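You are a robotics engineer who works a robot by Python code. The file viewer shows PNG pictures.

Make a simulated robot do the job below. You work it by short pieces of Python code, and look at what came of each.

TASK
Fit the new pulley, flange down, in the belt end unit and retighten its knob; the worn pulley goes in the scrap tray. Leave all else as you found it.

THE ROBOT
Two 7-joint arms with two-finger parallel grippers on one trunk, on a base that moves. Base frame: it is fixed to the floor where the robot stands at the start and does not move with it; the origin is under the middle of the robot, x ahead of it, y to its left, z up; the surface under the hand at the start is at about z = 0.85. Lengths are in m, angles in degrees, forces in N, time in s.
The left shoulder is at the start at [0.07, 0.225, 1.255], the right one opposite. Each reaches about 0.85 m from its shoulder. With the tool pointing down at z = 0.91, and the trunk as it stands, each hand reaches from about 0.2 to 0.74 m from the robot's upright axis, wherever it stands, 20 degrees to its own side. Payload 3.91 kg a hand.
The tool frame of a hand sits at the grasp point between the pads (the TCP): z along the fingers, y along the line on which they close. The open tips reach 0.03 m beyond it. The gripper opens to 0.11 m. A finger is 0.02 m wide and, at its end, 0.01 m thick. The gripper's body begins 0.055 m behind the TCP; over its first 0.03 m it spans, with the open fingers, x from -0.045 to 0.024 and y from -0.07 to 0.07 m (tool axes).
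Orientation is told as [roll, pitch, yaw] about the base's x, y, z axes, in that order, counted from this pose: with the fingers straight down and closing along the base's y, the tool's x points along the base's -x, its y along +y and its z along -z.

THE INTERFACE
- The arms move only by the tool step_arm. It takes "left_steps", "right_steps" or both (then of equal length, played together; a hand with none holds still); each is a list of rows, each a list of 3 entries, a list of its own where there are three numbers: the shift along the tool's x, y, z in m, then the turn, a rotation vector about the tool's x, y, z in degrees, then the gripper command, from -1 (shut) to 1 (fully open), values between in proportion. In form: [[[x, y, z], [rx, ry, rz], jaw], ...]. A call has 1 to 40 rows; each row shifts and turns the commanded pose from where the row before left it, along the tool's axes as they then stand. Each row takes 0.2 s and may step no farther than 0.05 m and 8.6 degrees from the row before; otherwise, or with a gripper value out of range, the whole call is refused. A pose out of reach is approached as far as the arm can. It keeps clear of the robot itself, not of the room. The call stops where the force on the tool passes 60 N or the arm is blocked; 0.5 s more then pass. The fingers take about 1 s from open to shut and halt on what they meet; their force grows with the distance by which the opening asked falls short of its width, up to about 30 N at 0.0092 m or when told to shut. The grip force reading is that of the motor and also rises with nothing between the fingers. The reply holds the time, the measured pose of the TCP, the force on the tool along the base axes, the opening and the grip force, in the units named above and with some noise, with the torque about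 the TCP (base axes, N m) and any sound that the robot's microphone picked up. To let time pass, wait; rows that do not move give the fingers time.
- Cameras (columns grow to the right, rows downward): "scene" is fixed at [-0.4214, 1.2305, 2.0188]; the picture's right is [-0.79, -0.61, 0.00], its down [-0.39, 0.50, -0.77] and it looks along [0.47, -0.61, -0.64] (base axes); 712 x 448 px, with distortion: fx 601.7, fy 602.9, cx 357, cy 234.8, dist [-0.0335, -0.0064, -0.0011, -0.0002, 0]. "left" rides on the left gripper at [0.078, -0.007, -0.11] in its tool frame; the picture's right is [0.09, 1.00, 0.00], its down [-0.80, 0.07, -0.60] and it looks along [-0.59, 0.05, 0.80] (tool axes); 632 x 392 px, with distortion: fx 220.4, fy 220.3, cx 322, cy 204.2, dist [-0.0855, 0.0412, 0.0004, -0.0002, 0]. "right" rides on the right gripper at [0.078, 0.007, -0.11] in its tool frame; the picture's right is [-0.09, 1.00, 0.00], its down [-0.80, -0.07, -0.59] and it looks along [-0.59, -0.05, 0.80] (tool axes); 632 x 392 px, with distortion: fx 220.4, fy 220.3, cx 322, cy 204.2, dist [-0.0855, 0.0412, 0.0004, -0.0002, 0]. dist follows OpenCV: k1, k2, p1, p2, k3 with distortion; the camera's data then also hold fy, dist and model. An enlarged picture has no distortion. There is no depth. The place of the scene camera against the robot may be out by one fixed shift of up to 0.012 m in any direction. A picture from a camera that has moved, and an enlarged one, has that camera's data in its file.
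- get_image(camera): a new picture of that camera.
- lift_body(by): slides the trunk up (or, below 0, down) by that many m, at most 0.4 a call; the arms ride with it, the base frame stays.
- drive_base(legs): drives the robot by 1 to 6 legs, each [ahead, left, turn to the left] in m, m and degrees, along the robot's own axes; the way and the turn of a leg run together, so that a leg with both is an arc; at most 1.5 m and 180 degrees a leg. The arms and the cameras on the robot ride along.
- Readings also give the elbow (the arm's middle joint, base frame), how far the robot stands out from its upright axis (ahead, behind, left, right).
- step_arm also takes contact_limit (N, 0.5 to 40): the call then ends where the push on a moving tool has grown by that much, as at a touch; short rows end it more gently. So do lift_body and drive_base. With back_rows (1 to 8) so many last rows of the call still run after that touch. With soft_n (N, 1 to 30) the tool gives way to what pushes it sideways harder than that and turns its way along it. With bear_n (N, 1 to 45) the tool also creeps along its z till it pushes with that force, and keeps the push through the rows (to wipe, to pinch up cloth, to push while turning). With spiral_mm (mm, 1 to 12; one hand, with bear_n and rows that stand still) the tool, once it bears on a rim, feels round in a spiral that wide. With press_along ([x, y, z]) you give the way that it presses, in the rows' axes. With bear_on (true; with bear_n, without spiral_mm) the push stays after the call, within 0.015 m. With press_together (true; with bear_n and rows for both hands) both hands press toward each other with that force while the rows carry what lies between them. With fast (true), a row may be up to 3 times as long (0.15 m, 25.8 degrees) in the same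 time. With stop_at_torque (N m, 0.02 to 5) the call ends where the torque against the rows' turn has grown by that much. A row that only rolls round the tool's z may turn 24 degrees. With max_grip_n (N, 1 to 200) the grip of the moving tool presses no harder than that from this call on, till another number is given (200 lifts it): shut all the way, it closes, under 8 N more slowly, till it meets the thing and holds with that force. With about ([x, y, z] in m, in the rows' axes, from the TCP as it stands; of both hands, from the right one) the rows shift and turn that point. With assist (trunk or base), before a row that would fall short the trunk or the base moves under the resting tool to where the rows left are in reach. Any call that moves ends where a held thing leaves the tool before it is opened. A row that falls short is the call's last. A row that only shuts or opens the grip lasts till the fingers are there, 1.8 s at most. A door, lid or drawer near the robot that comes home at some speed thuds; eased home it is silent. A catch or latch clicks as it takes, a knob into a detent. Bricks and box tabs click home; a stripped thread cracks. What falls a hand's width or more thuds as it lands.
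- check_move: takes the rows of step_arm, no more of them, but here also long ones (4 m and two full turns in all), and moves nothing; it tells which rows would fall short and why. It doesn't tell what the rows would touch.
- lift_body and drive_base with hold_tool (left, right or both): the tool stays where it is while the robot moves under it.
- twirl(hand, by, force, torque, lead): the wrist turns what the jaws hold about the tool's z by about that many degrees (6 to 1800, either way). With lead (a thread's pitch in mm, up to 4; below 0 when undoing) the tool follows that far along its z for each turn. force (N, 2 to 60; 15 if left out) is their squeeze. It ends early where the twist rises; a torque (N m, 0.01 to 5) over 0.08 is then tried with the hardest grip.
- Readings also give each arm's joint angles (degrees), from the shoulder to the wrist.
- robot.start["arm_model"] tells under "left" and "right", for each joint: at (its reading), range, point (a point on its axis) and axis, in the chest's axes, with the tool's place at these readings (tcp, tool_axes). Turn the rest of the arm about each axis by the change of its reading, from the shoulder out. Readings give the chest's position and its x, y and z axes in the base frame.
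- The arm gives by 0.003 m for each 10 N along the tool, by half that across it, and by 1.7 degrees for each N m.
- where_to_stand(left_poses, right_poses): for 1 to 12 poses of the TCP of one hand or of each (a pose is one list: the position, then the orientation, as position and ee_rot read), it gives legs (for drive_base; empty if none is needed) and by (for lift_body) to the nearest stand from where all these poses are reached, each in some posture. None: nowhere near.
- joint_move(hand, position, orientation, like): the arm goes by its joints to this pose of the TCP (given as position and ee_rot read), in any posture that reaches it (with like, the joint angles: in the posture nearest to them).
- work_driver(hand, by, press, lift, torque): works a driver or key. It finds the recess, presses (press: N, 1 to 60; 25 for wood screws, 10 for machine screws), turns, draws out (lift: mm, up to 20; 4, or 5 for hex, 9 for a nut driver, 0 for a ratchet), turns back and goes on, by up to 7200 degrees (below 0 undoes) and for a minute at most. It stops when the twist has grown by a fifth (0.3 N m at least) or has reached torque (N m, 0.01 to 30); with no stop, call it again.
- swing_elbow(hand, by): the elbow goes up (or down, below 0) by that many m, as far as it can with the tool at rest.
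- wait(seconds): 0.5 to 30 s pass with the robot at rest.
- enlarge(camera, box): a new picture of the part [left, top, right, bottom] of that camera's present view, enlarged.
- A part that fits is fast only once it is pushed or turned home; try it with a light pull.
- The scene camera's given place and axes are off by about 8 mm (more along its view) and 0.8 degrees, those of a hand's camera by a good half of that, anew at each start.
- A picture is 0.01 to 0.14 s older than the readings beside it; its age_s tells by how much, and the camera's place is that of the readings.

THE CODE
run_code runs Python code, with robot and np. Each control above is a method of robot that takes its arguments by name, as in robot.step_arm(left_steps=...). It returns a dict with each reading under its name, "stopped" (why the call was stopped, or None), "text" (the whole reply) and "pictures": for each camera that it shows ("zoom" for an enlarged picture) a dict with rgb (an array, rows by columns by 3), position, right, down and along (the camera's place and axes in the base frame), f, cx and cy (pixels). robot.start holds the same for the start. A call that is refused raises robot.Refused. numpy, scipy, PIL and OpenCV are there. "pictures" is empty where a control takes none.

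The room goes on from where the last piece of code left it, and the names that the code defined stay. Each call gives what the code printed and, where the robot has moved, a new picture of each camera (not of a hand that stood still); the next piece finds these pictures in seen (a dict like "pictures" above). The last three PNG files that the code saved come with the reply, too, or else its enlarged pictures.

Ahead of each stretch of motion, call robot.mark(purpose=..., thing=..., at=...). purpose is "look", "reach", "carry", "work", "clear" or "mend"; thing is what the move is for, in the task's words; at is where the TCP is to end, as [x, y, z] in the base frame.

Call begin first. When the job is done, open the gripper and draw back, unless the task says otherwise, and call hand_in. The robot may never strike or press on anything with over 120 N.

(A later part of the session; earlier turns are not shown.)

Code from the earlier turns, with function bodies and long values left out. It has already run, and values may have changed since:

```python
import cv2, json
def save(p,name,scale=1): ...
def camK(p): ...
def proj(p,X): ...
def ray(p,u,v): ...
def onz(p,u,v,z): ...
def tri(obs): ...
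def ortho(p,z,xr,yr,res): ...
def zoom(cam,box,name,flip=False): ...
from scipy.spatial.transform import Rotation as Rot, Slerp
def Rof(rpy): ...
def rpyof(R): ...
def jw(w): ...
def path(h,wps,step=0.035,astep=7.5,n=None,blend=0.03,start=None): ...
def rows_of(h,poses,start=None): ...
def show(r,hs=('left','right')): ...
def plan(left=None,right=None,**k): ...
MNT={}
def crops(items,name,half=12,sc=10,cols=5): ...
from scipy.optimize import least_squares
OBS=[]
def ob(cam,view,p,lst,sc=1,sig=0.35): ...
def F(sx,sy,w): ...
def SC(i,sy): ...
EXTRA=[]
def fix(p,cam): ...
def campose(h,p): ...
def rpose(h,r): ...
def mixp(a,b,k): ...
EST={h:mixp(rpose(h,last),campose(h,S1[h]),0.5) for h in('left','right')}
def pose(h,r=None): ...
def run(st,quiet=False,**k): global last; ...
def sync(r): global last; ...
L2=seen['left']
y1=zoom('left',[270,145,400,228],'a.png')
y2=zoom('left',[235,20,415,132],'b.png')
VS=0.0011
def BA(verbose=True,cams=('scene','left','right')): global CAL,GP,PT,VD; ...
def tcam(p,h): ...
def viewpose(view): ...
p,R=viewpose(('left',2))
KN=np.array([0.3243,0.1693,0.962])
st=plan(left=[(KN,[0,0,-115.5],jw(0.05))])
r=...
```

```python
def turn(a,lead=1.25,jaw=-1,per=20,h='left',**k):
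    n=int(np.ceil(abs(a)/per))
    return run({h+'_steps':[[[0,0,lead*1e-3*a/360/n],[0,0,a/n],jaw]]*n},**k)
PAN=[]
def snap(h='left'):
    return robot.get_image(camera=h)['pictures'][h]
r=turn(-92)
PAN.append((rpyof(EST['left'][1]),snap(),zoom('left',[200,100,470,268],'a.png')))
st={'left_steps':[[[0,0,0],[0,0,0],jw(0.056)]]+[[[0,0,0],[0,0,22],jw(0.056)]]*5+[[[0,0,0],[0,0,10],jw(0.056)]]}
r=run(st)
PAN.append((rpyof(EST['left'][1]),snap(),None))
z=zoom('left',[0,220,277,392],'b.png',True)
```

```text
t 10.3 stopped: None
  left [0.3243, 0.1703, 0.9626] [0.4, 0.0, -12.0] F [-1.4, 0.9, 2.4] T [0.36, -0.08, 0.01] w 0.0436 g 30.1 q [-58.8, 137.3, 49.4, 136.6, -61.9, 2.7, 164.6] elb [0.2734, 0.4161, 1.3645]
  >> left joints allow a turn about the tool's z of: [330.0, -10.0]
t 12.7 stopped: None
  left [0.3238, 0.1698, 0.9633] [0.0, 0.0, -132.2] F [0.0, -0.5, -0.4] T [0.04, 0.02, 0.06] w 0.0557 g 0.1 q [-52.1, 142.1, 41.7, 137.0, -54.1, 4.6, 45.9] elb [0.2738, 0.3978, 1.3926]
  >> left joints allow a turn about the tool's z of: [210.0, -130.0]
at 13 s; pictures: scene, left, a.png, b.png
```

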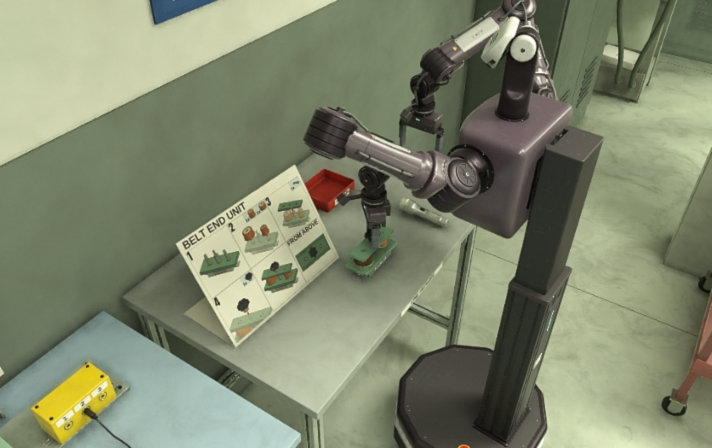

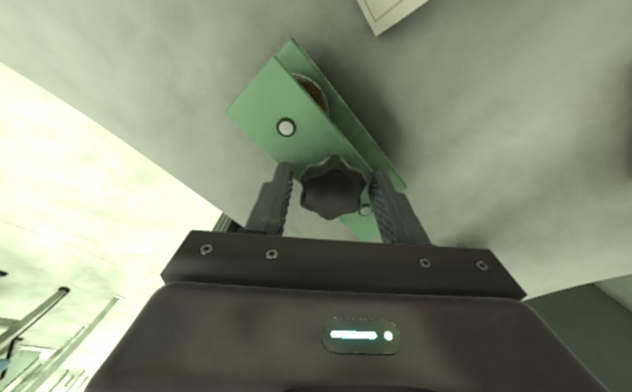

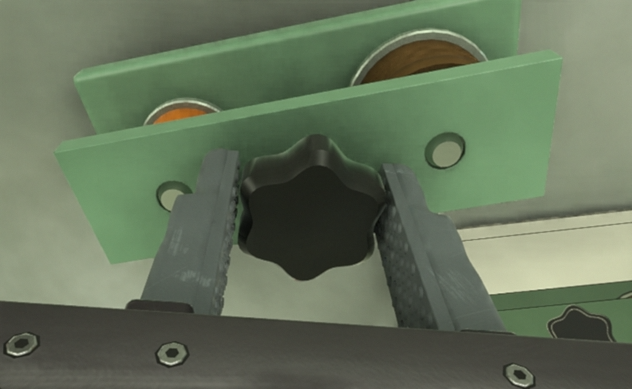

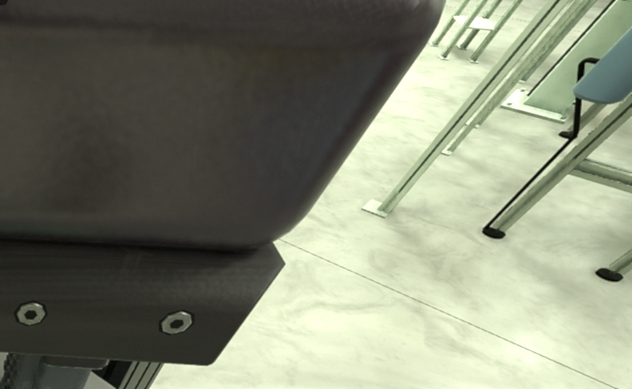

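```python
MASK=np.ones((392,632),np.uint8)
cv2.fillPoly(MASK,[np.array([(85,392),(150,295),(160,270),(190,230),(490,248),(528,297),(612,392)])],0)
def dirs(az,el):
    az=np.radians(az);el=np.radians(el);return np.stack([np.cos(el)*np.cos(az),np.cos(el)*np.sin(az),np.sin(el)+0*az],-1)
pp=PAN[-1][1]
for el in(0,-3,-6,-10,-20):
    az=np.arange(-360,0,1.);uv=proj(pp,pp['position']+dirs(az,el));d=dirs(az,el)@pp['along']
    ok=[int(a) for a,(u,v),dd in zip(az,uv,d) if dd>0.3 and 0<=u<632 and 0<=v<392 and MASK[int(v),int(u)]]
    print(el,[(g[0],g[-1]) for g in np.split(np.array(ok),np.where(np.diff(ok)>1)[0]+1) if len(g)])
print(onz(pp,64,290,0),onz(pp,2,273,0),onz(pp,120,297,0))
```

```text
0 []
-3 []
-6 []
-10 [(np.int64(-175), np.int64(-168)), (np.int64(-81), np.int64(-80))]
-20 [(np.int64(-186), np.int64(-168)), (np.int64(-81), np.int64(-69))]
[-2.5016  0.224   0.    ] [-2.4918  0.5692  0.    ] [-2.2707 -0.1221  0.    ]
at 13 s; pictures: none, as the robot has not moved
```

```python
st={'left_steps':[[[0,0,0],[0,0,22.5],jw(0.056)]]*8+[[[0,0,0],[0,0,0],-1]]*2}
print(robot.check_move(**st)['text'])
r=run(st)
A0=zoom('left',[250,125,420,230],'a.png');PAN.append((rpyof(EST['left'][1]),snap(),A0))
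if not r['stopped'] and np.linalg.norm(r['left_contact_force'])<12:
    r=turn(-300)
    A1=zoom('left',[250,125,420,230],'b.png');PAN.append((rpyof(EST['left'][1]),snap(),A1))
save(PAN[-2][1],'c.png')
```

```text
every row is in reach
t 15.9 stopped: None
  left [0.3228, 0.1695, 0.9622] [-0.1, 0.1, 47.8] F [0.6, -0.8, 2.4] T [0.01, 0.01, 0.0] w 0.0437 g 29.7 q [-52.2, 141.8, 41.5, 137.2, -53.9, 4.4, -134.3] elb [0.2718, 0.4011, 1.3948]
  >> left joints allow a turn about the tool's z of: [40.0, -310.0]
t 19.3 stopped: None
  left [0.3244, 0.1706, 0.9648] [-0.1, 0.1, -11.7] F [1.6, 2.4, 0.0] T [-0.07, -0.05, -0.02] w 0.0437 g 30.1 q [-59.6, 136.2, 50.9, 136.8, -63.0, 2.8, 164.4] elb [0.271, 0.4225, 1.3601]
  >> left joints allow a turn about the tool's z of: [340.0, -10.0]
at 19 s; pictures: scene, left, a.png, b.png, c.png
```

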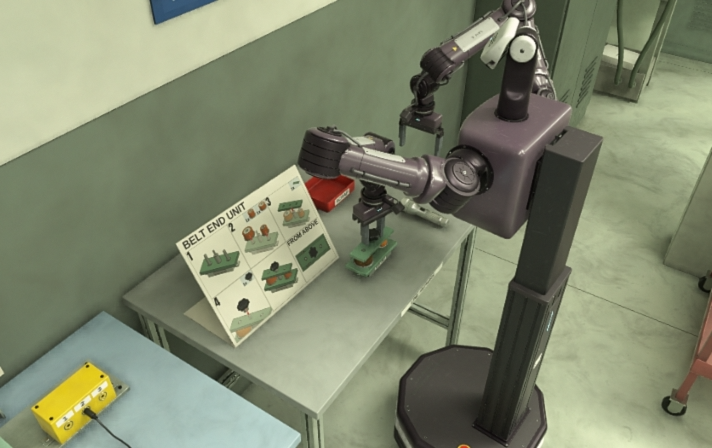

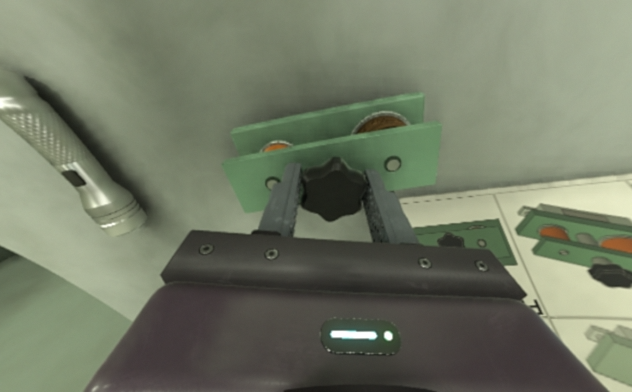

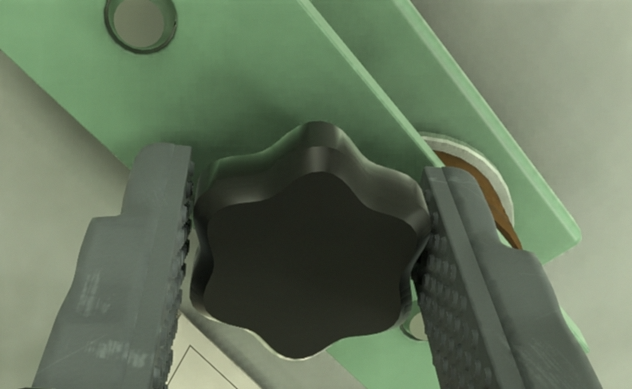

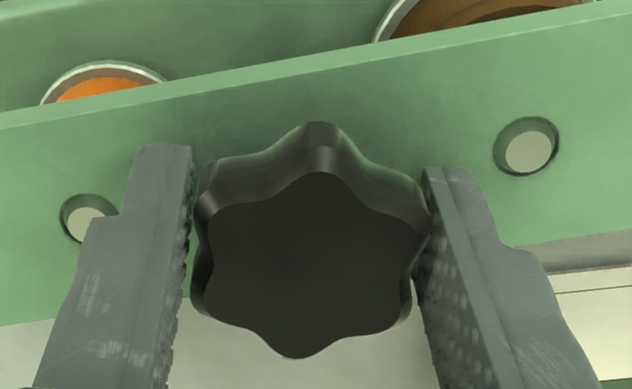

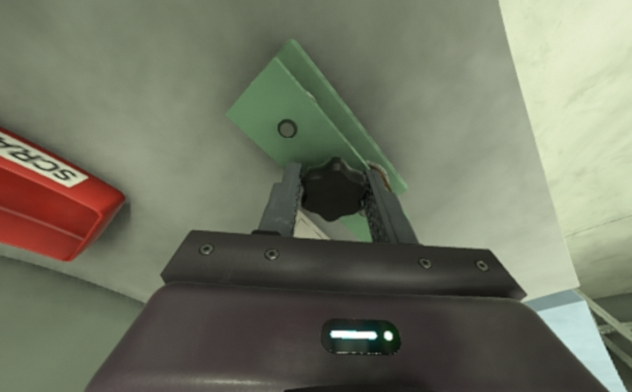

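```python
Z=lambda j:[[0,0,0],[0,0,0],j]
total=403
r=run({'left_steps':[[[0,0,-0.0015],[0,0,0],-1],Z(-1),Z(-1)]})
def stroke_undo():
    global total
    o=jw(0.056)
    r=run({'left_steps':[[[0,0,0.0015],[0,0,0],o],Z(o)]+[[[0,0,0],[0,0,300/13],o]]*13+[Z(-1)]*2})
    if r['stopped'] or np.linalg.norm(r['left_contact_force'])>12 or abs(r['left_grip_width']-0.0437)>0.002: return None
    rows=[[[0,0,-0.00125*300/360/13-(0.0005 if i>=10 else 0)],[0,0,-300/13],-1] for i in range(13)]+[Z(-1)]*2
    r=run({'left_steps':rows});total+=300;return r
if r['left_contact_force'][2]<-2.5:
    r=stroke_undo()
print(total)
zoom('scene',[335,218,425,275],'a.png');A2=zoom('left',[250,125,420,230],'b.png')
```

```text
t 20.0 stopped: None
  left [0.3244, 0.1706, 0.9648] [-0.1, 0.1, -11.9] F [-0.3, 1.0, -4.6] T [0.06, -0.04, 0.03] w 0.0437 g 30.1 q [-59.6, 136.2, 50.8, 136.8, -63.0, 2.9, 164.2] elb [0.271, 0.4225, 1.3601]
  >> left joints allow a turn about the tool's z of: [340.0, -10.0]
t 24.5 stopped: None
  left [0.3234, 0.1696, 0.965] [0.1, 0.2, 47.8] F [1.0, -0.6, 2.0] T [-0.03, -0.01, 0.02] w 0.0437 g 29.9 q [-52.8, 141.1, 42.9, 137.1, -55.4, 4.7, -134.4] elb [0.2726, 0.4009, 1.3877]
  >> left joints allow a turn about the tool's z of: [40.0, -310.0]
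t 27.6 stopped: None
  left [0.3233, 0.1685, 0.9657] [0.1, 0.2, -12.2] F [-1.3, -0.4, -3.8] T [0.05, -0.01, 0.0] w 0.0434 g 30.0 q [-61.2, 135.4, 52.7, 136.7, -64.7, 2.4, 163.8] elb [0.272, 0.4252, 1.3535]
  >> left joints allow a turn about the tool's z of: [330.0, -10.0]
703
at 28 s; pictures: scene, a.png, b.png
```

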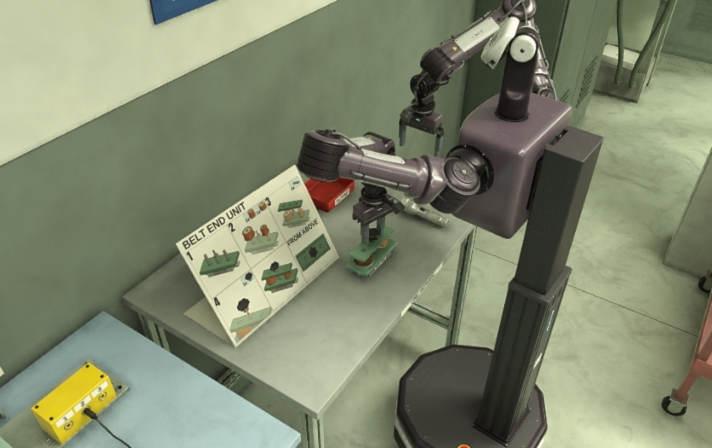

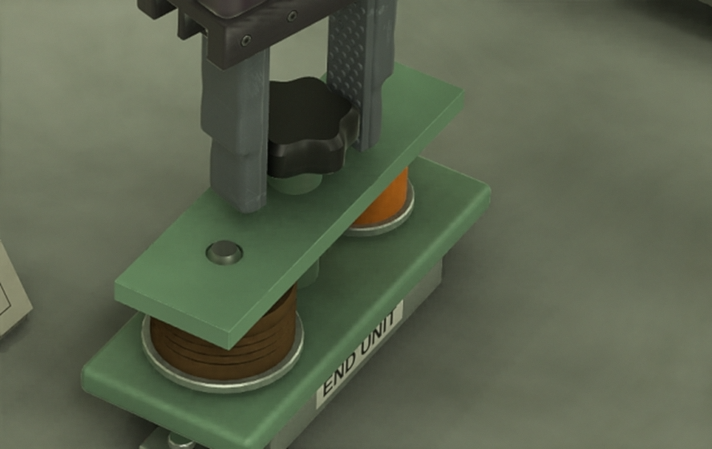

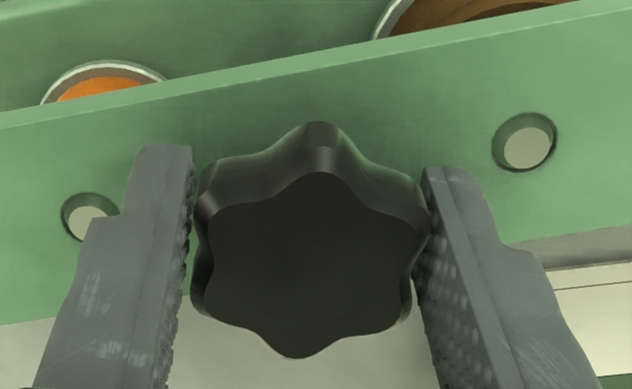

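```python
for i in range(3):
    r=stroke_undo()
    if r is None or r['stopped'] or r['left_contact_force'][2]>-2.2: break
print(total)
zoom('scene',[335,218,425,275],'a.png');A3=zoom('left',[250,125,420,230],'b.png')
```

```text
t 32.3 stopped: None
  left [0.3237, 0.1683, 0.966] [-0.1, 0.1, 47.9] F [1.3, -1.3, -0.2] T [-0.01, -0.04, -0.04] w 0.0434 g 30.3 q [-51.0, 142.1, 41.1, 137.4, -53.6, 5.2, -134.0] elb [0.2693, 0.3981, 1.3998]
  >> left joints allow a turn about the tool's z of: [40.0, -310.0]
t 35.4 stopped: None
  left [0.3235, 0.1705, 0.9673] [0.0, 0.1, -11.9] F [2.4, -0.5, -3.9] T [-0.01, -0.02, -0.06] w 0.0434 g 30.4 q [-59.2, 136.1, 51.0, 137.0, -63.2, 3.1, 164.5] elb [0.274, 0.4213, 1.3611]
  >> left joints allow a turn about the tool's z of: [340.0, -10.0]
t 39.9 stopped: None
  left [0.3238, 0.1703, 0.9671] [0.0, 0.0, 48.0] F [1.4, -0.7, 1.9] T [0.02, -0.04, 0.02] w 0.0434 g 30.2 q [-52.2, 140.7, 43.1, 137.5, -55.7, 5.1, -134.2] elb [0.2683, 0.4067, 1.3932]
  >> left joints allow a turn about the tool's z of: [40.0, -310.0]
t 43.1 stopped: None
  left [0.3236, 0.1714, 0.9692] [0.0, 0.1, -12.0] F [-0.7, -0.3, -4.5] T [0.07, -0.16, -0.06] w 0.0434 g 30.0 q [-61.0, 135.0, 53.3, 136.9, -65.2, 3.0, 164.0] elb [0.2685, 0.4258, 1.3533]
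  >> left joints allow a turn about the tool's z of: [340.0, -10.0]
t 47.5 stopped: None
  left [0.3246, 0.1717, 0.9684] [-0.1, 0.2, 48.1] F [-0.7, 1.2, 1.1] T [-0.03, -0.07, 0.0] w 0.0434 g 30.0 q [-50.4, 141.9, 41.2, 137.4, -53.7, 5.8, -134.0] elb [0.2685, 0.4008, 1.3991]
  >> left joints allow a turn about the tool's z of: [40.0, -310.0]
t 50.6 stopped: None
  left [0.3239, 0.1694, 0.9708] [-0.4, 0.2, -11.8] F [0.9, -1.1, 0.3] T [-0.03, -0.03, -0.02] w 0.0434 g 30.0 q [-58.6, 135.5, 51.4, 137.1, -63.6, 4.1, 164.3] elb [0.2694, 0.4253, 1.3603]
  >> left joints allow a turn about the tool's z of: [340.0, -10.0]
1603
at 51 s; pictures: scene, left, a.png, b.png
```

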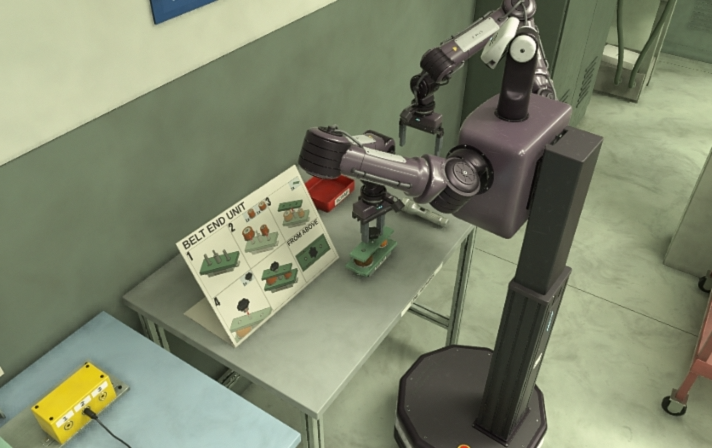

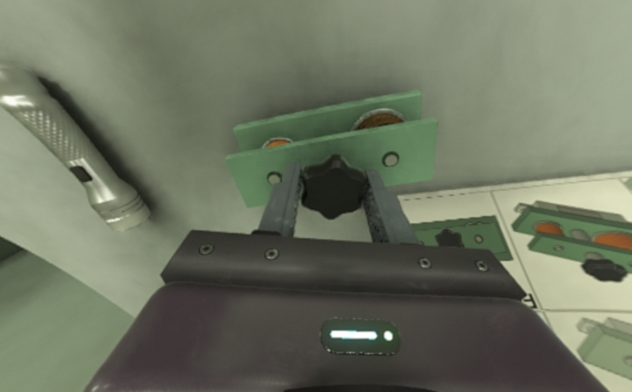

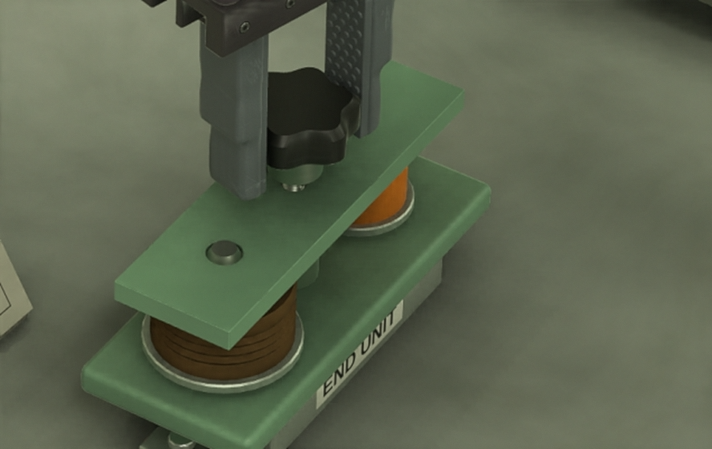

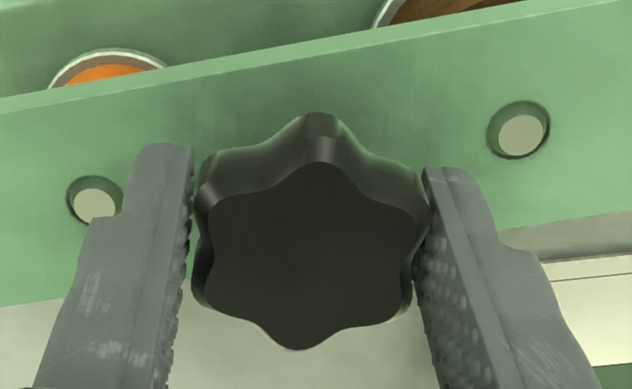

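```python
L3=seen['left'];KOFF=pose('left');print(KOFF[0],rpyof(KOFF[1]))
A3w=zoom('left',[210,80,450,229],'c.png')
robot.mark(purpose='carry',thing='knob: lift it off and hold it aside',at=[0.324,0.17,0.995])
r=run({'left_steps':[[[0,0,-0.008],[0,0,0],-1]]*3},contact_limit=7)
zoom('scene',[345,205,410,255],'a.png');A4=zoom('left',[250,125,420,230],'b.png')
```

```text
[0.324  0.1703 0.9706] [ -0.2184   0.1079 -11.8988]
t 52.0 stopped: None
  left [0.3233, 0.1712, 0.9936] [-0.3, 0.1, -12.0] F [0.1, -0.2, -0.5] T [0.02, -0.07, -0.01] w 0.0434 g 30.1 q [-54.8, 134.4, 53.1, 138.6, -65.4, 8.5, 165.0] elb [0.2567, 0.4269, 1.3743]
  >> left joints allow a turn about the tool's z of: [340.0, -10.0]
at 52 s; pictures: scene, left, c.png, a.png, b.png
```

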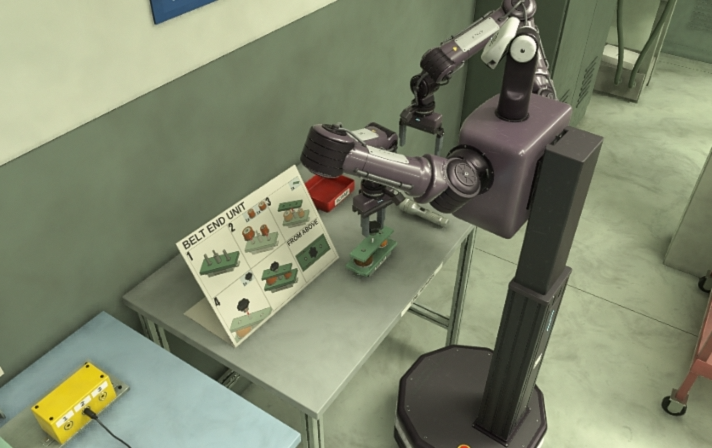

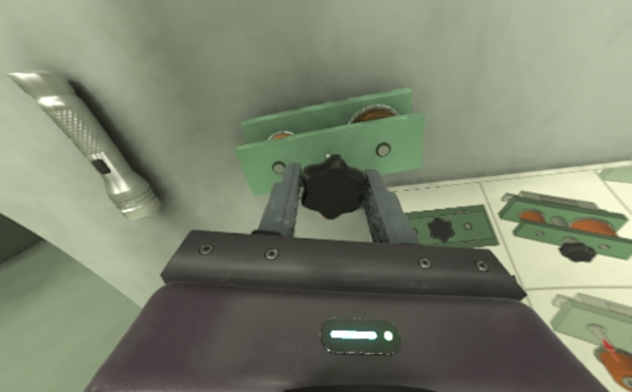

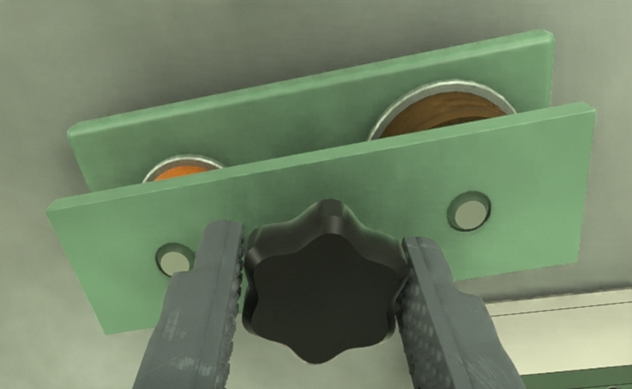

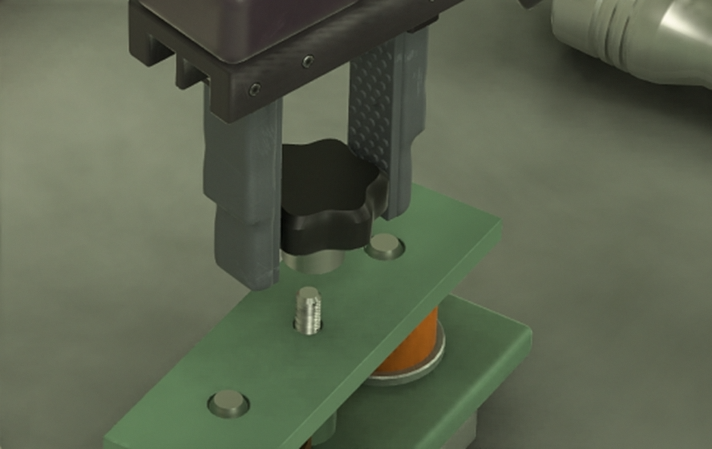

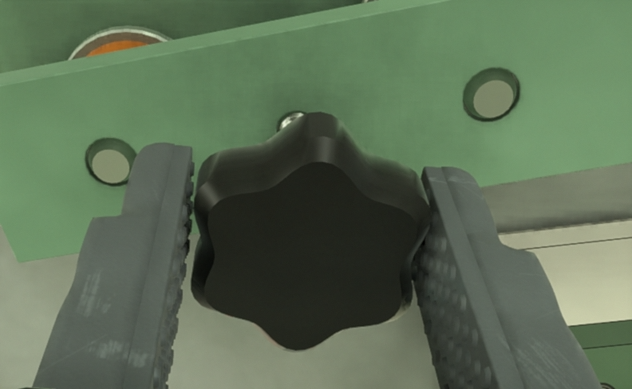

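```python
L4=seen['left']
YU=-85.8
st=plan(left=[([0.32,0.20,1.02],[0,0,-13]),([0.31,0.46,1.05],[0,0,-15])],right=[([0.3243,0.1693,1.0],[0,0,YU],jw(0.075))])
c=robot.check_move(**st)['text'];print(c,len(st['left_steps']))
print(robot.check_move(**plan(right=[([0.3243,0.1693,1.0],[0,0,YU]),([0.3243,0.1693,.938],[0,0,YU]),([0.321,0.215,.92],[0,0,YU])]))['text'])
if c.startswith('every'):
    robot.mark(purpose='reach',thing='top plate of the belt end unit',at=[0.3243,0.1693,0.938])
    r=run(st)
    B1=zoom('right',[220,70,420,250],'a.png');save(B1,'a.png',2)
    for n in('ss','hs','sb','hb','pfl','pnl','pfr','pnr','cardBR'): print(n,proj(fix(B1,'right'),PT[n])*2)
```

```text
every row is in reach 10
right hand would fall short: row 6, 7, 8, 9, 10, 11, 12, 13 (row 6: the arm would meet the other arm; short by 0.021 m and 0.0 degrees; no clear posture reaches the last pose from here; it does with the base 0.0 m ahead and 0.2 to the left; with assist the robot looks for a place from which the rows are in reach)
t 54.8 stopped: None
  left [0.3105, 0.4596, 1.0511] [0.2, 0.0, -14.7] F [0.7, -0.1, -0.7] T [-0.02, 0.0, 0.02] w 0.0434 g 29.9 q [21.1, 123.0, -30.1, 124.0, -67.7, 21.6, 99.0] elb [0.0314, 0.4819, 1.4053]
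  right [0.3259, 0.1701, 1.0023] [0.3, 0.0, -85.6] F [-0.1, -0.4, -0.2] T [0.02, -0.02, -0.02] w 0.0747 g 0.1 q [113.9, -18.7, -105.8, 89.9, -66.1, 22.0, -74.0] elb [0.3261, -0.1112, 1.3628]
  >> left joints allow a turn about the tool's z of: [280.0, -70.0]
  >> right joints allow a turn about the tool's z of: [250.0, 0.0]
ss [[640.1206 546.5734]]
hs [[640.946  541.8585]]
sb [[597.5623 120.5479]]
hb [[598.2554 117.3826]]
pfl [[ 725.5551 -130.4266]]
pnl [[426.5298 -99.2162]]
pfr [[742.5504 642.1169]]
pnr [[562.0292 655.6611]]
cardBR [[961.6157  49.0801]]
at 55 s; pictures: scene, right, left, a.png
```

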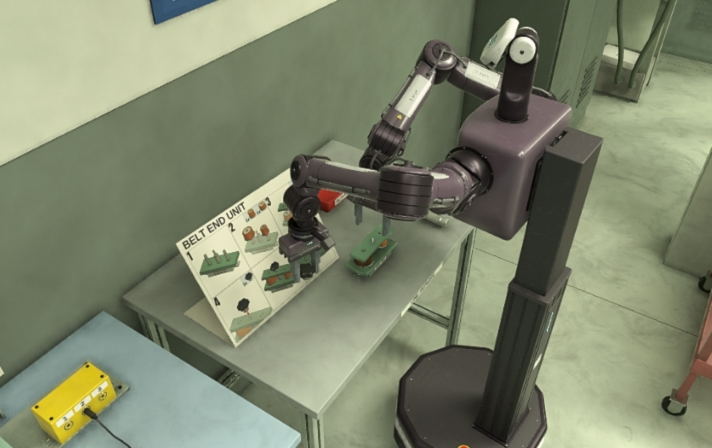

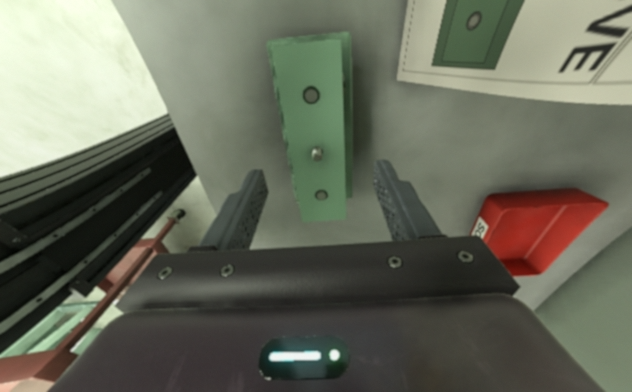

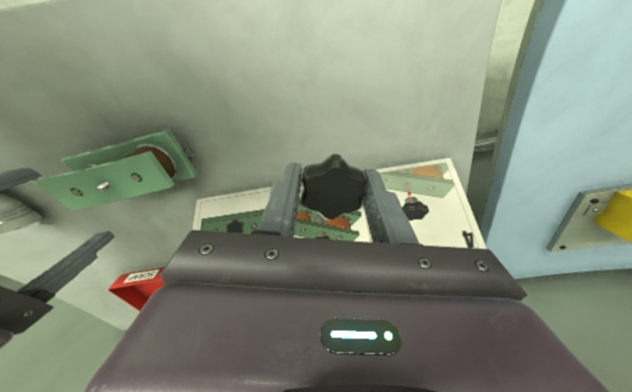

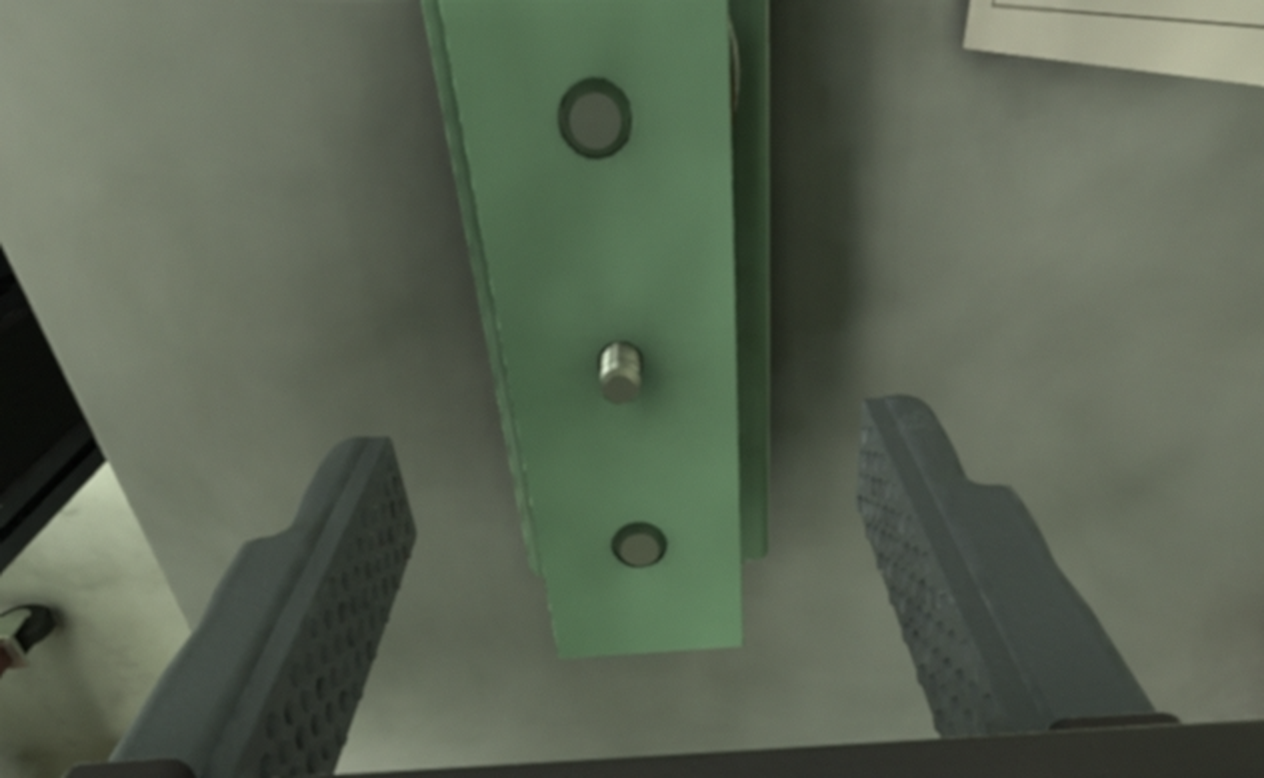

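```python
R2=seen['right']
ob('right',2,B1,[('sb',595,121),('hb',595.5,118),('ss',639,549),('hs',639,545),('pfr',742,645),('pnr',559,658),('cardBR',964,48),('stud',621.5,388),
 (F(1,-1,.0747),390,437),(F(-1,-1,.0747),417,532),(F(1,1,.0747),865,399),(F(-1,1,.0747),857,496)],2,0.25)
ob('left',3,A3,[('sb',521,133),('hb',518.5,130),('ss',95,205),('hs',94,199)],1,0.25)
ob('left',4,A4,[('sb',493.5,98),('hb',491.5,95),('ss',111.5,166),('hs',111,161)],1,0.25)
ob('left',3,A3w,[('pfr',106,334),('pfl',578,262),('pnl',597,109),('pnr',46,211)],1,0.3)
ob('left',5,A0,[('ss',139,22),('hs',140,18)],1,0.3)
pk=PAN[-2][1]
Bs=zoom('scene',[345,205,410,255],'a.png')
ob('scene',0,Bs,[('stud',308.5,293),('sb',228,399),('ss',385,242)],1,0.25)
EXTRA.append(lambda P:(P['stud']-(P['ss']+P['sb'])/2)[:2]/0.0002)
BA()
p,R=viewpose(('right',2));print('tool',p,rpyof(R),'EST',EST['right'][0],rpyof(EST['right'][1]))
for n in('ss','sb','stud','pfr','pnr'):print(n,R.T@(PT[n]-p))
d=PT['sb']-PT['ss'];print('unit yaw',np.degrees(np.arctan2(d[1],d[0]))-180,np.linalg.norm(d))
print(robot.check_move(**plan(right=[([0.3243,0.1693,.938],[0,0,YU]),([0.3243,0.1693,1.0],[0,0,YU]),([0.321,0.215,.99],[0,0,YU]),([0.321,0.215,.92],[0,0,YU])]))['text'])
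```

```text
scene [1.5593 1.7957 1.2336] [ 0.0267 -0.3884  0.3171]
left [-6.9183  0.3794 -0.6174] [-0.5446 -0.0056  0.199 ]
right [ 1.3658 -1.3029  5.4171] [ 0.0928 -0.1776  0.0734]
g [ 0.0094  0.0299  0.0008  0.0235  0.0249  0.0454 -0.0645] cost 46.44550726988114
btn [ 0.3207 -0.0931  0.8848] [0.8 1.1 2.2]
cardBL [0.3967 0.6369 0.8562] [1.6 2.2 3.6]
cardBR [0.4067 0.218  0.8547] [0.7 0.6 1.5]
cardTL [0.5473 0.6396 1.116 ] [2.1 2.5 2.6]
hb [0.3209 0.2159 0.9263] [0.5 0.5 1.1]
hs [0.3275 0.1238 0.9262] [0.5 0.5 1.1]
knob [0.3241 0.1701 0.9566] [0.5 0.5 1.2]
pfl [0.3423 0.2512 0.9264] [0.5 0.6 1.1]
pfr [0.3539 0.0923 0.9262] [0.5 0.6 1.1]
pnl [0.2946 0.2477 0.9265] [0.5 0.6 1.1]
pnr [0.3065 0.0889 0.9265] [0.5 0.7 1.1]
sb [0.3208 0.2158 0.9283] [0.5 0.5 1.1]
ss [0.3276 0.1241 0.9284] [0.5 0.5 1.1]
stud [0.3244 0.17   0.9393] [0.5 0.5 1.2]
tabFR [ 0.8428 -0.2883  0.8521] [5.  4.2 4.3]
big ('left', 0) ss 2.9
big ('right', 2) ('F', -1, 1, 0.0747) 4.4
tool [0.326  0.1708 1.0031] [  0.2983   0.0578 -85.6766] EST [0.3249 0.1696 1.0009] [  0.12     0.0001 -85.72  ]
ss [-0.0467 -0.0024  0.0747]
sb [ 0.0453 -0.0022  0.0748]
stud [-0.0007 -0.0021  0.0639]
pfr [-0.0805  0.0214  0.077 ]
pnr [-0.0803 -0.026   0.0764]
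unit yaw -85.76813189534855 0.09198972197740551
right hand would fall short: row 5, 6 (row 5: the arm would meet the robot's body; short by 0.027 m and 0.0 degrees; no clear posture reaches the last pose from here; it does with the base 0.071 m ahead and 0.071 to the left; it does with the tool turned by [10.0, 11.0, 0.0] degrees about the base axes; with assist the robot looks for a place from which the rows are in reach)
at 55 s; pictures: scene, a.png
```

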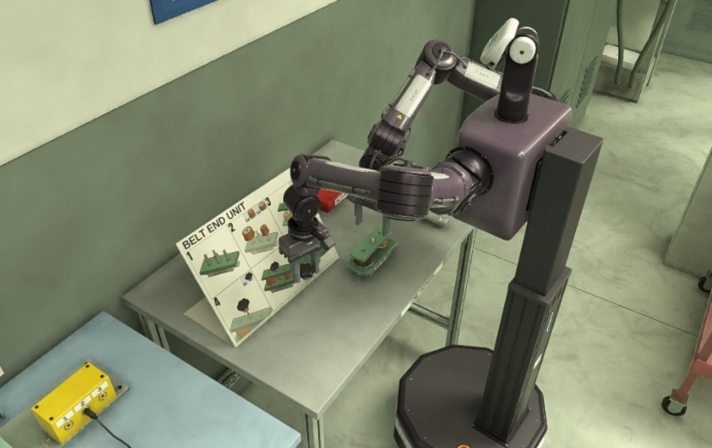

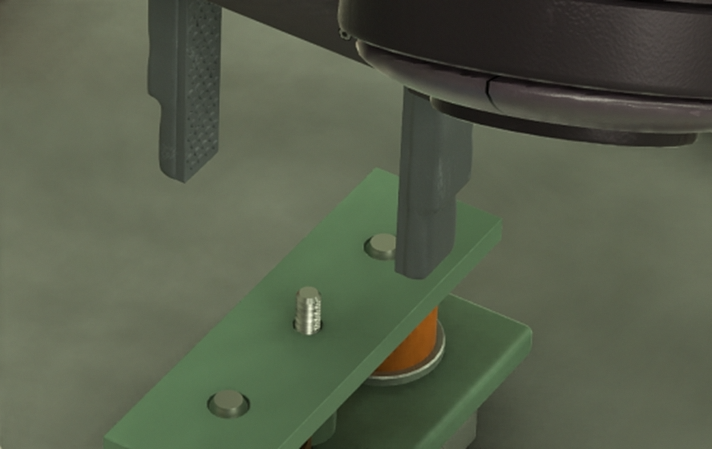

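```python
EST['right']=(p,mixp((p,R),EST['right'],0.4)[1])
PL=np.array([0.3244,0.170,0.939])
st=plan(right=[(PL,[0,0,-85.77],jw(0.062))],step=0.022)
st['right_steps']+=[Z(-1)]*3
r=run(st)
B2=zoom('right',[200,60,440,250],'a.png');save(B2,'a.png',2)
zoom('scene',[335,215,425,275],'b.png')
```

```text
t 57.3 stopped: None
  right [0.3245, 0.1707, 0.9384] [-0.3, -0.1, -85.7] F [1.5, -0.1, -0.6] T [-0.02, -0.03, 0.01] w 0.0476 g 29.7 q [101.6, -20.4, -109.0, 85.7, -67.7, 12.6, -77.5] elb [0.342, -0.1034, 1.3027]
  >> right joints allow a turn about the tool's z of: [250.0, 0.0]
at 57 s; pictures: scene, right, a.png, b.png
```

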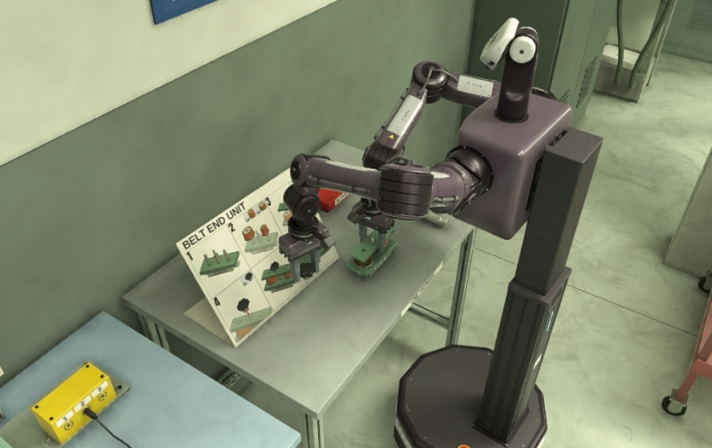

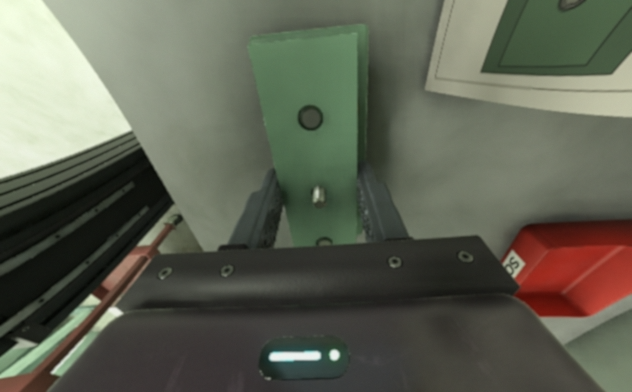

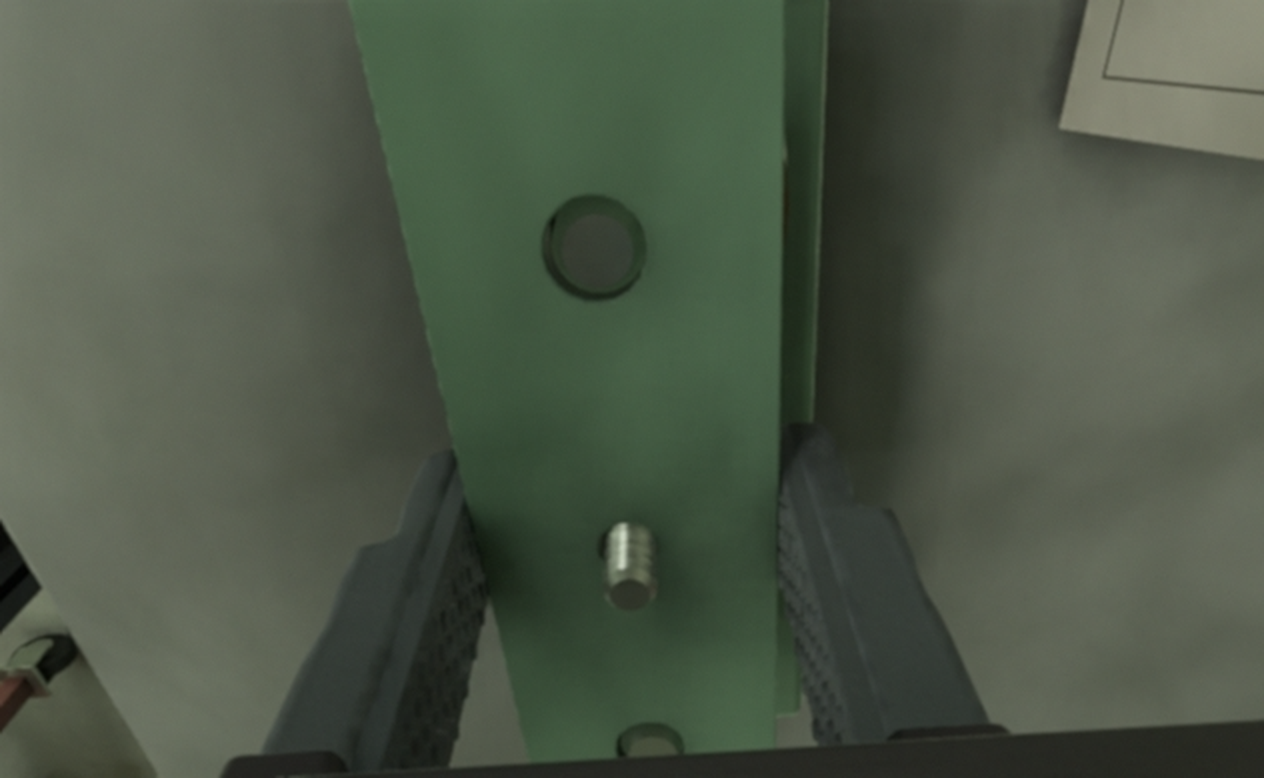

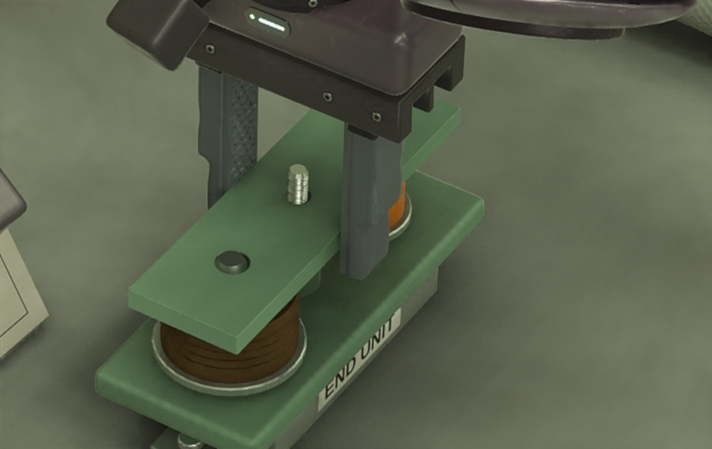

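```python
R3=seen['right'];PLP=pose('right');print(PLP[0],rpyof(PLP[1]))
B2b=zoom('right',[235,15,395,135],'c.png')
robot.mark(purpose='carry',thing='top plate: lift it off and hold it aside',at=[0.36,-0.22,1.06])
r=run({'right_steps':[[[0,0.0002,-0.008],[0,0,0],-1]]+[[[0,0,-0.009],[0,0,0],-1]]*3},contact_limit=12)
B3=zoom('right',[200,60,440,250],'a.png');save(B3,'a.png',2)
Sb3=zoom('scene',[335,215,425,275],'b.png')
```

```text
[0.3244 0.1703 0.9388] [ -0.12    -0.04   -85.7421]
t 59.2 stopped: None
  right [0.3225, 0.1695, 0.9728] [-0.4, 0.0, -85.7] F [-0.1, 0.0, -2.0] T [0.03, -0.02, 0.0] w 0.0476 g 29.9 q [105.2, -18.7, -104.8, 87.9, -70.6, 15.2, -77.0] elb [0.3403, -0.1117, 1.3214]
  >> right joints allow a turn about the tool's z of: [250.0, -30.0]
at 59 s; pictures: scene, right, c.png, a.png, b.png
```

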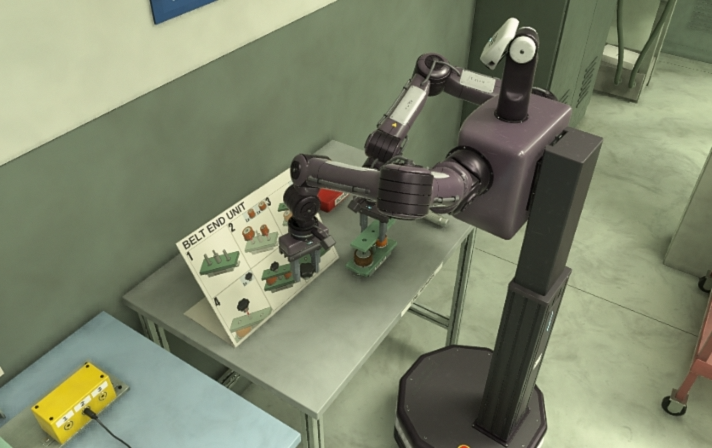

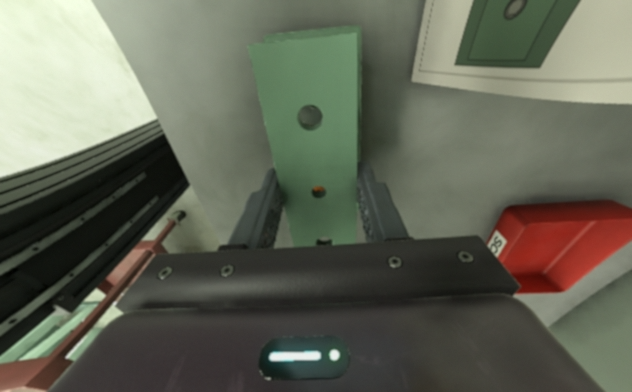

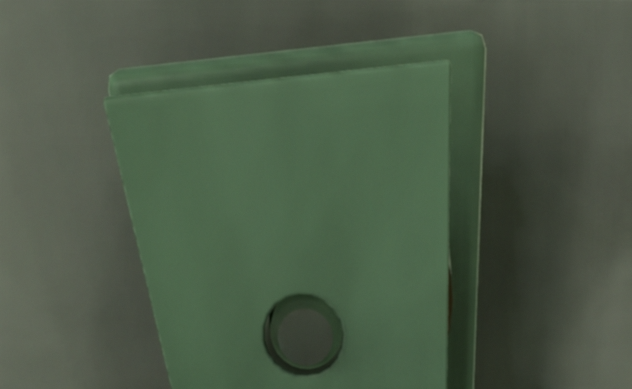

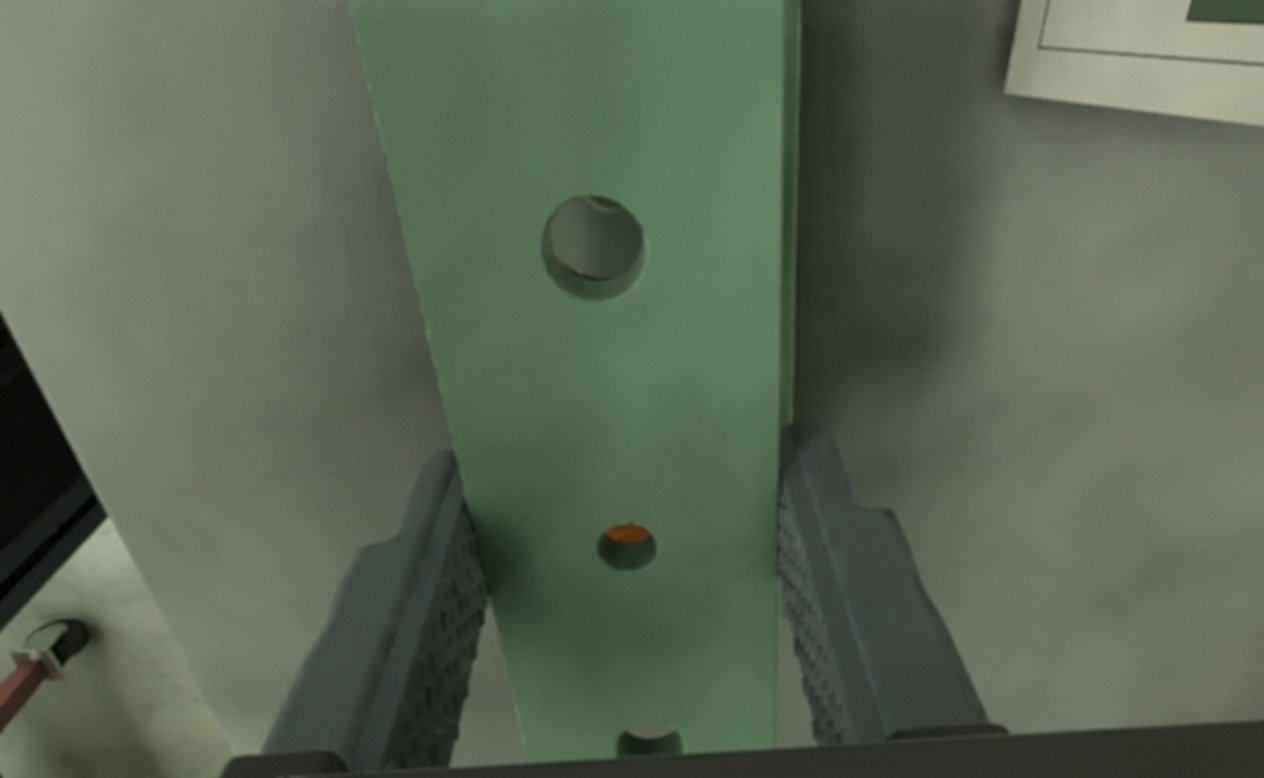

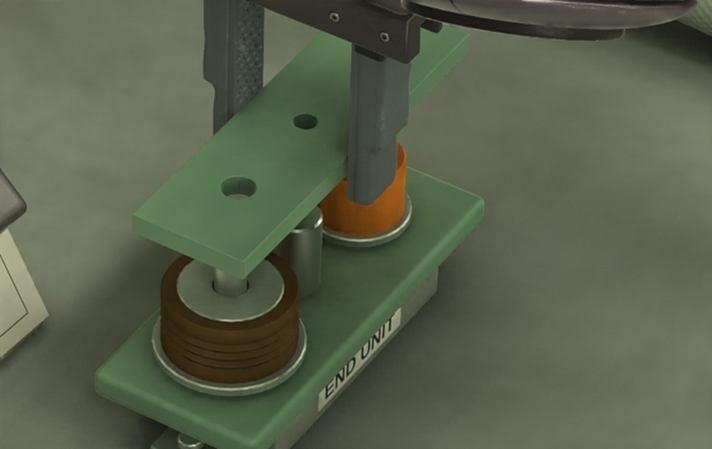

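```python
R4=seen['right']
st=plan(right=[([0.33,0.13,1.01],[0,0,YU]),([0.37,-0.25,1.06],[0,0,YU])],left=[([0.30,0.41,0.95],[0,0,-15]),([0.30,0.41,0.902],[0,0,-15])],step=0.04)
c=robot.check_move(**st)['text'];print(c,len(st['left_steps']))
if c.startswith('every'):
    r=run(st)
    robot.mark(purpose='carry',thing='knob: stand it on the bench',at=[0.30,0.41,0.89])
    r=run({'left_steps':[[[0,0,0.002],[0,0,0],-1]]*10},contact_limit=2.5)
    A5=zoom('left',[250,125,420,230],'b.png')
    Sb4=zoom('scene',[335,215,425,275],'a.png');save(Sb4,'a.png',2)
```

```text
every row is in reach 11
t 62.5 stopped: None
  left [0.2976, 0.4106, 0.9034] [0.1, 0.0, -15.2] F [-0.3, -0.1, -0.7] T [-0.01, 0.0, 0.02] w 0.0434 g 29.7 q [8.2, 104.0, -36.7, 124.6, -58.9, -3.9, 102.8] elb [0.0753, 0.5185, 1.3162]
  right [0.3678, -0.2499, 1.0571] [0.2, 0.2, -86.0] F [0.1, -0.6, -2.7] T [0.02, -0.01, -0.01] w 0.0476 g 29.4 q [133.3, 61.7, -124.4, 130.3, -81.1, 17.6, -120.0] elb [0.1947, -0.4808, 1.3535]
  >> left joints allow a turn about the tool's z of: [290.0, -70.0]
  >> right joints allow a turn about the tool's z of: [290.0, -50.0]
t 65.0 stopped: stopped in row 10 (left hand): the force on the tool changed by as much as was asked; the commanded pose now lies on the row's line, as far along as the tool got
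  left [0.2998, 0.4098, 0.8875] [0.1, 0.0, -15.2] F [0.8, 0.1, -0.1] T [-0.01, -0.02, 0.0] w 0.0434 g 30.1 q [6.7, 101.1, -36.9, 122.7, -58.6, -6.3, 101.5] elb [0.0824, 0.5247, 1.3041]
  >> left joints allow a turn about the tool's z of: [280.0, -70.0]
  >> stopped in row 10 (left hand): the force on the tool changed by as much as was asked; the commanded pose now lies on the row's line, as far along as the tool got
at 65 s; pictures: scene, right, left, b.png, a.png
```

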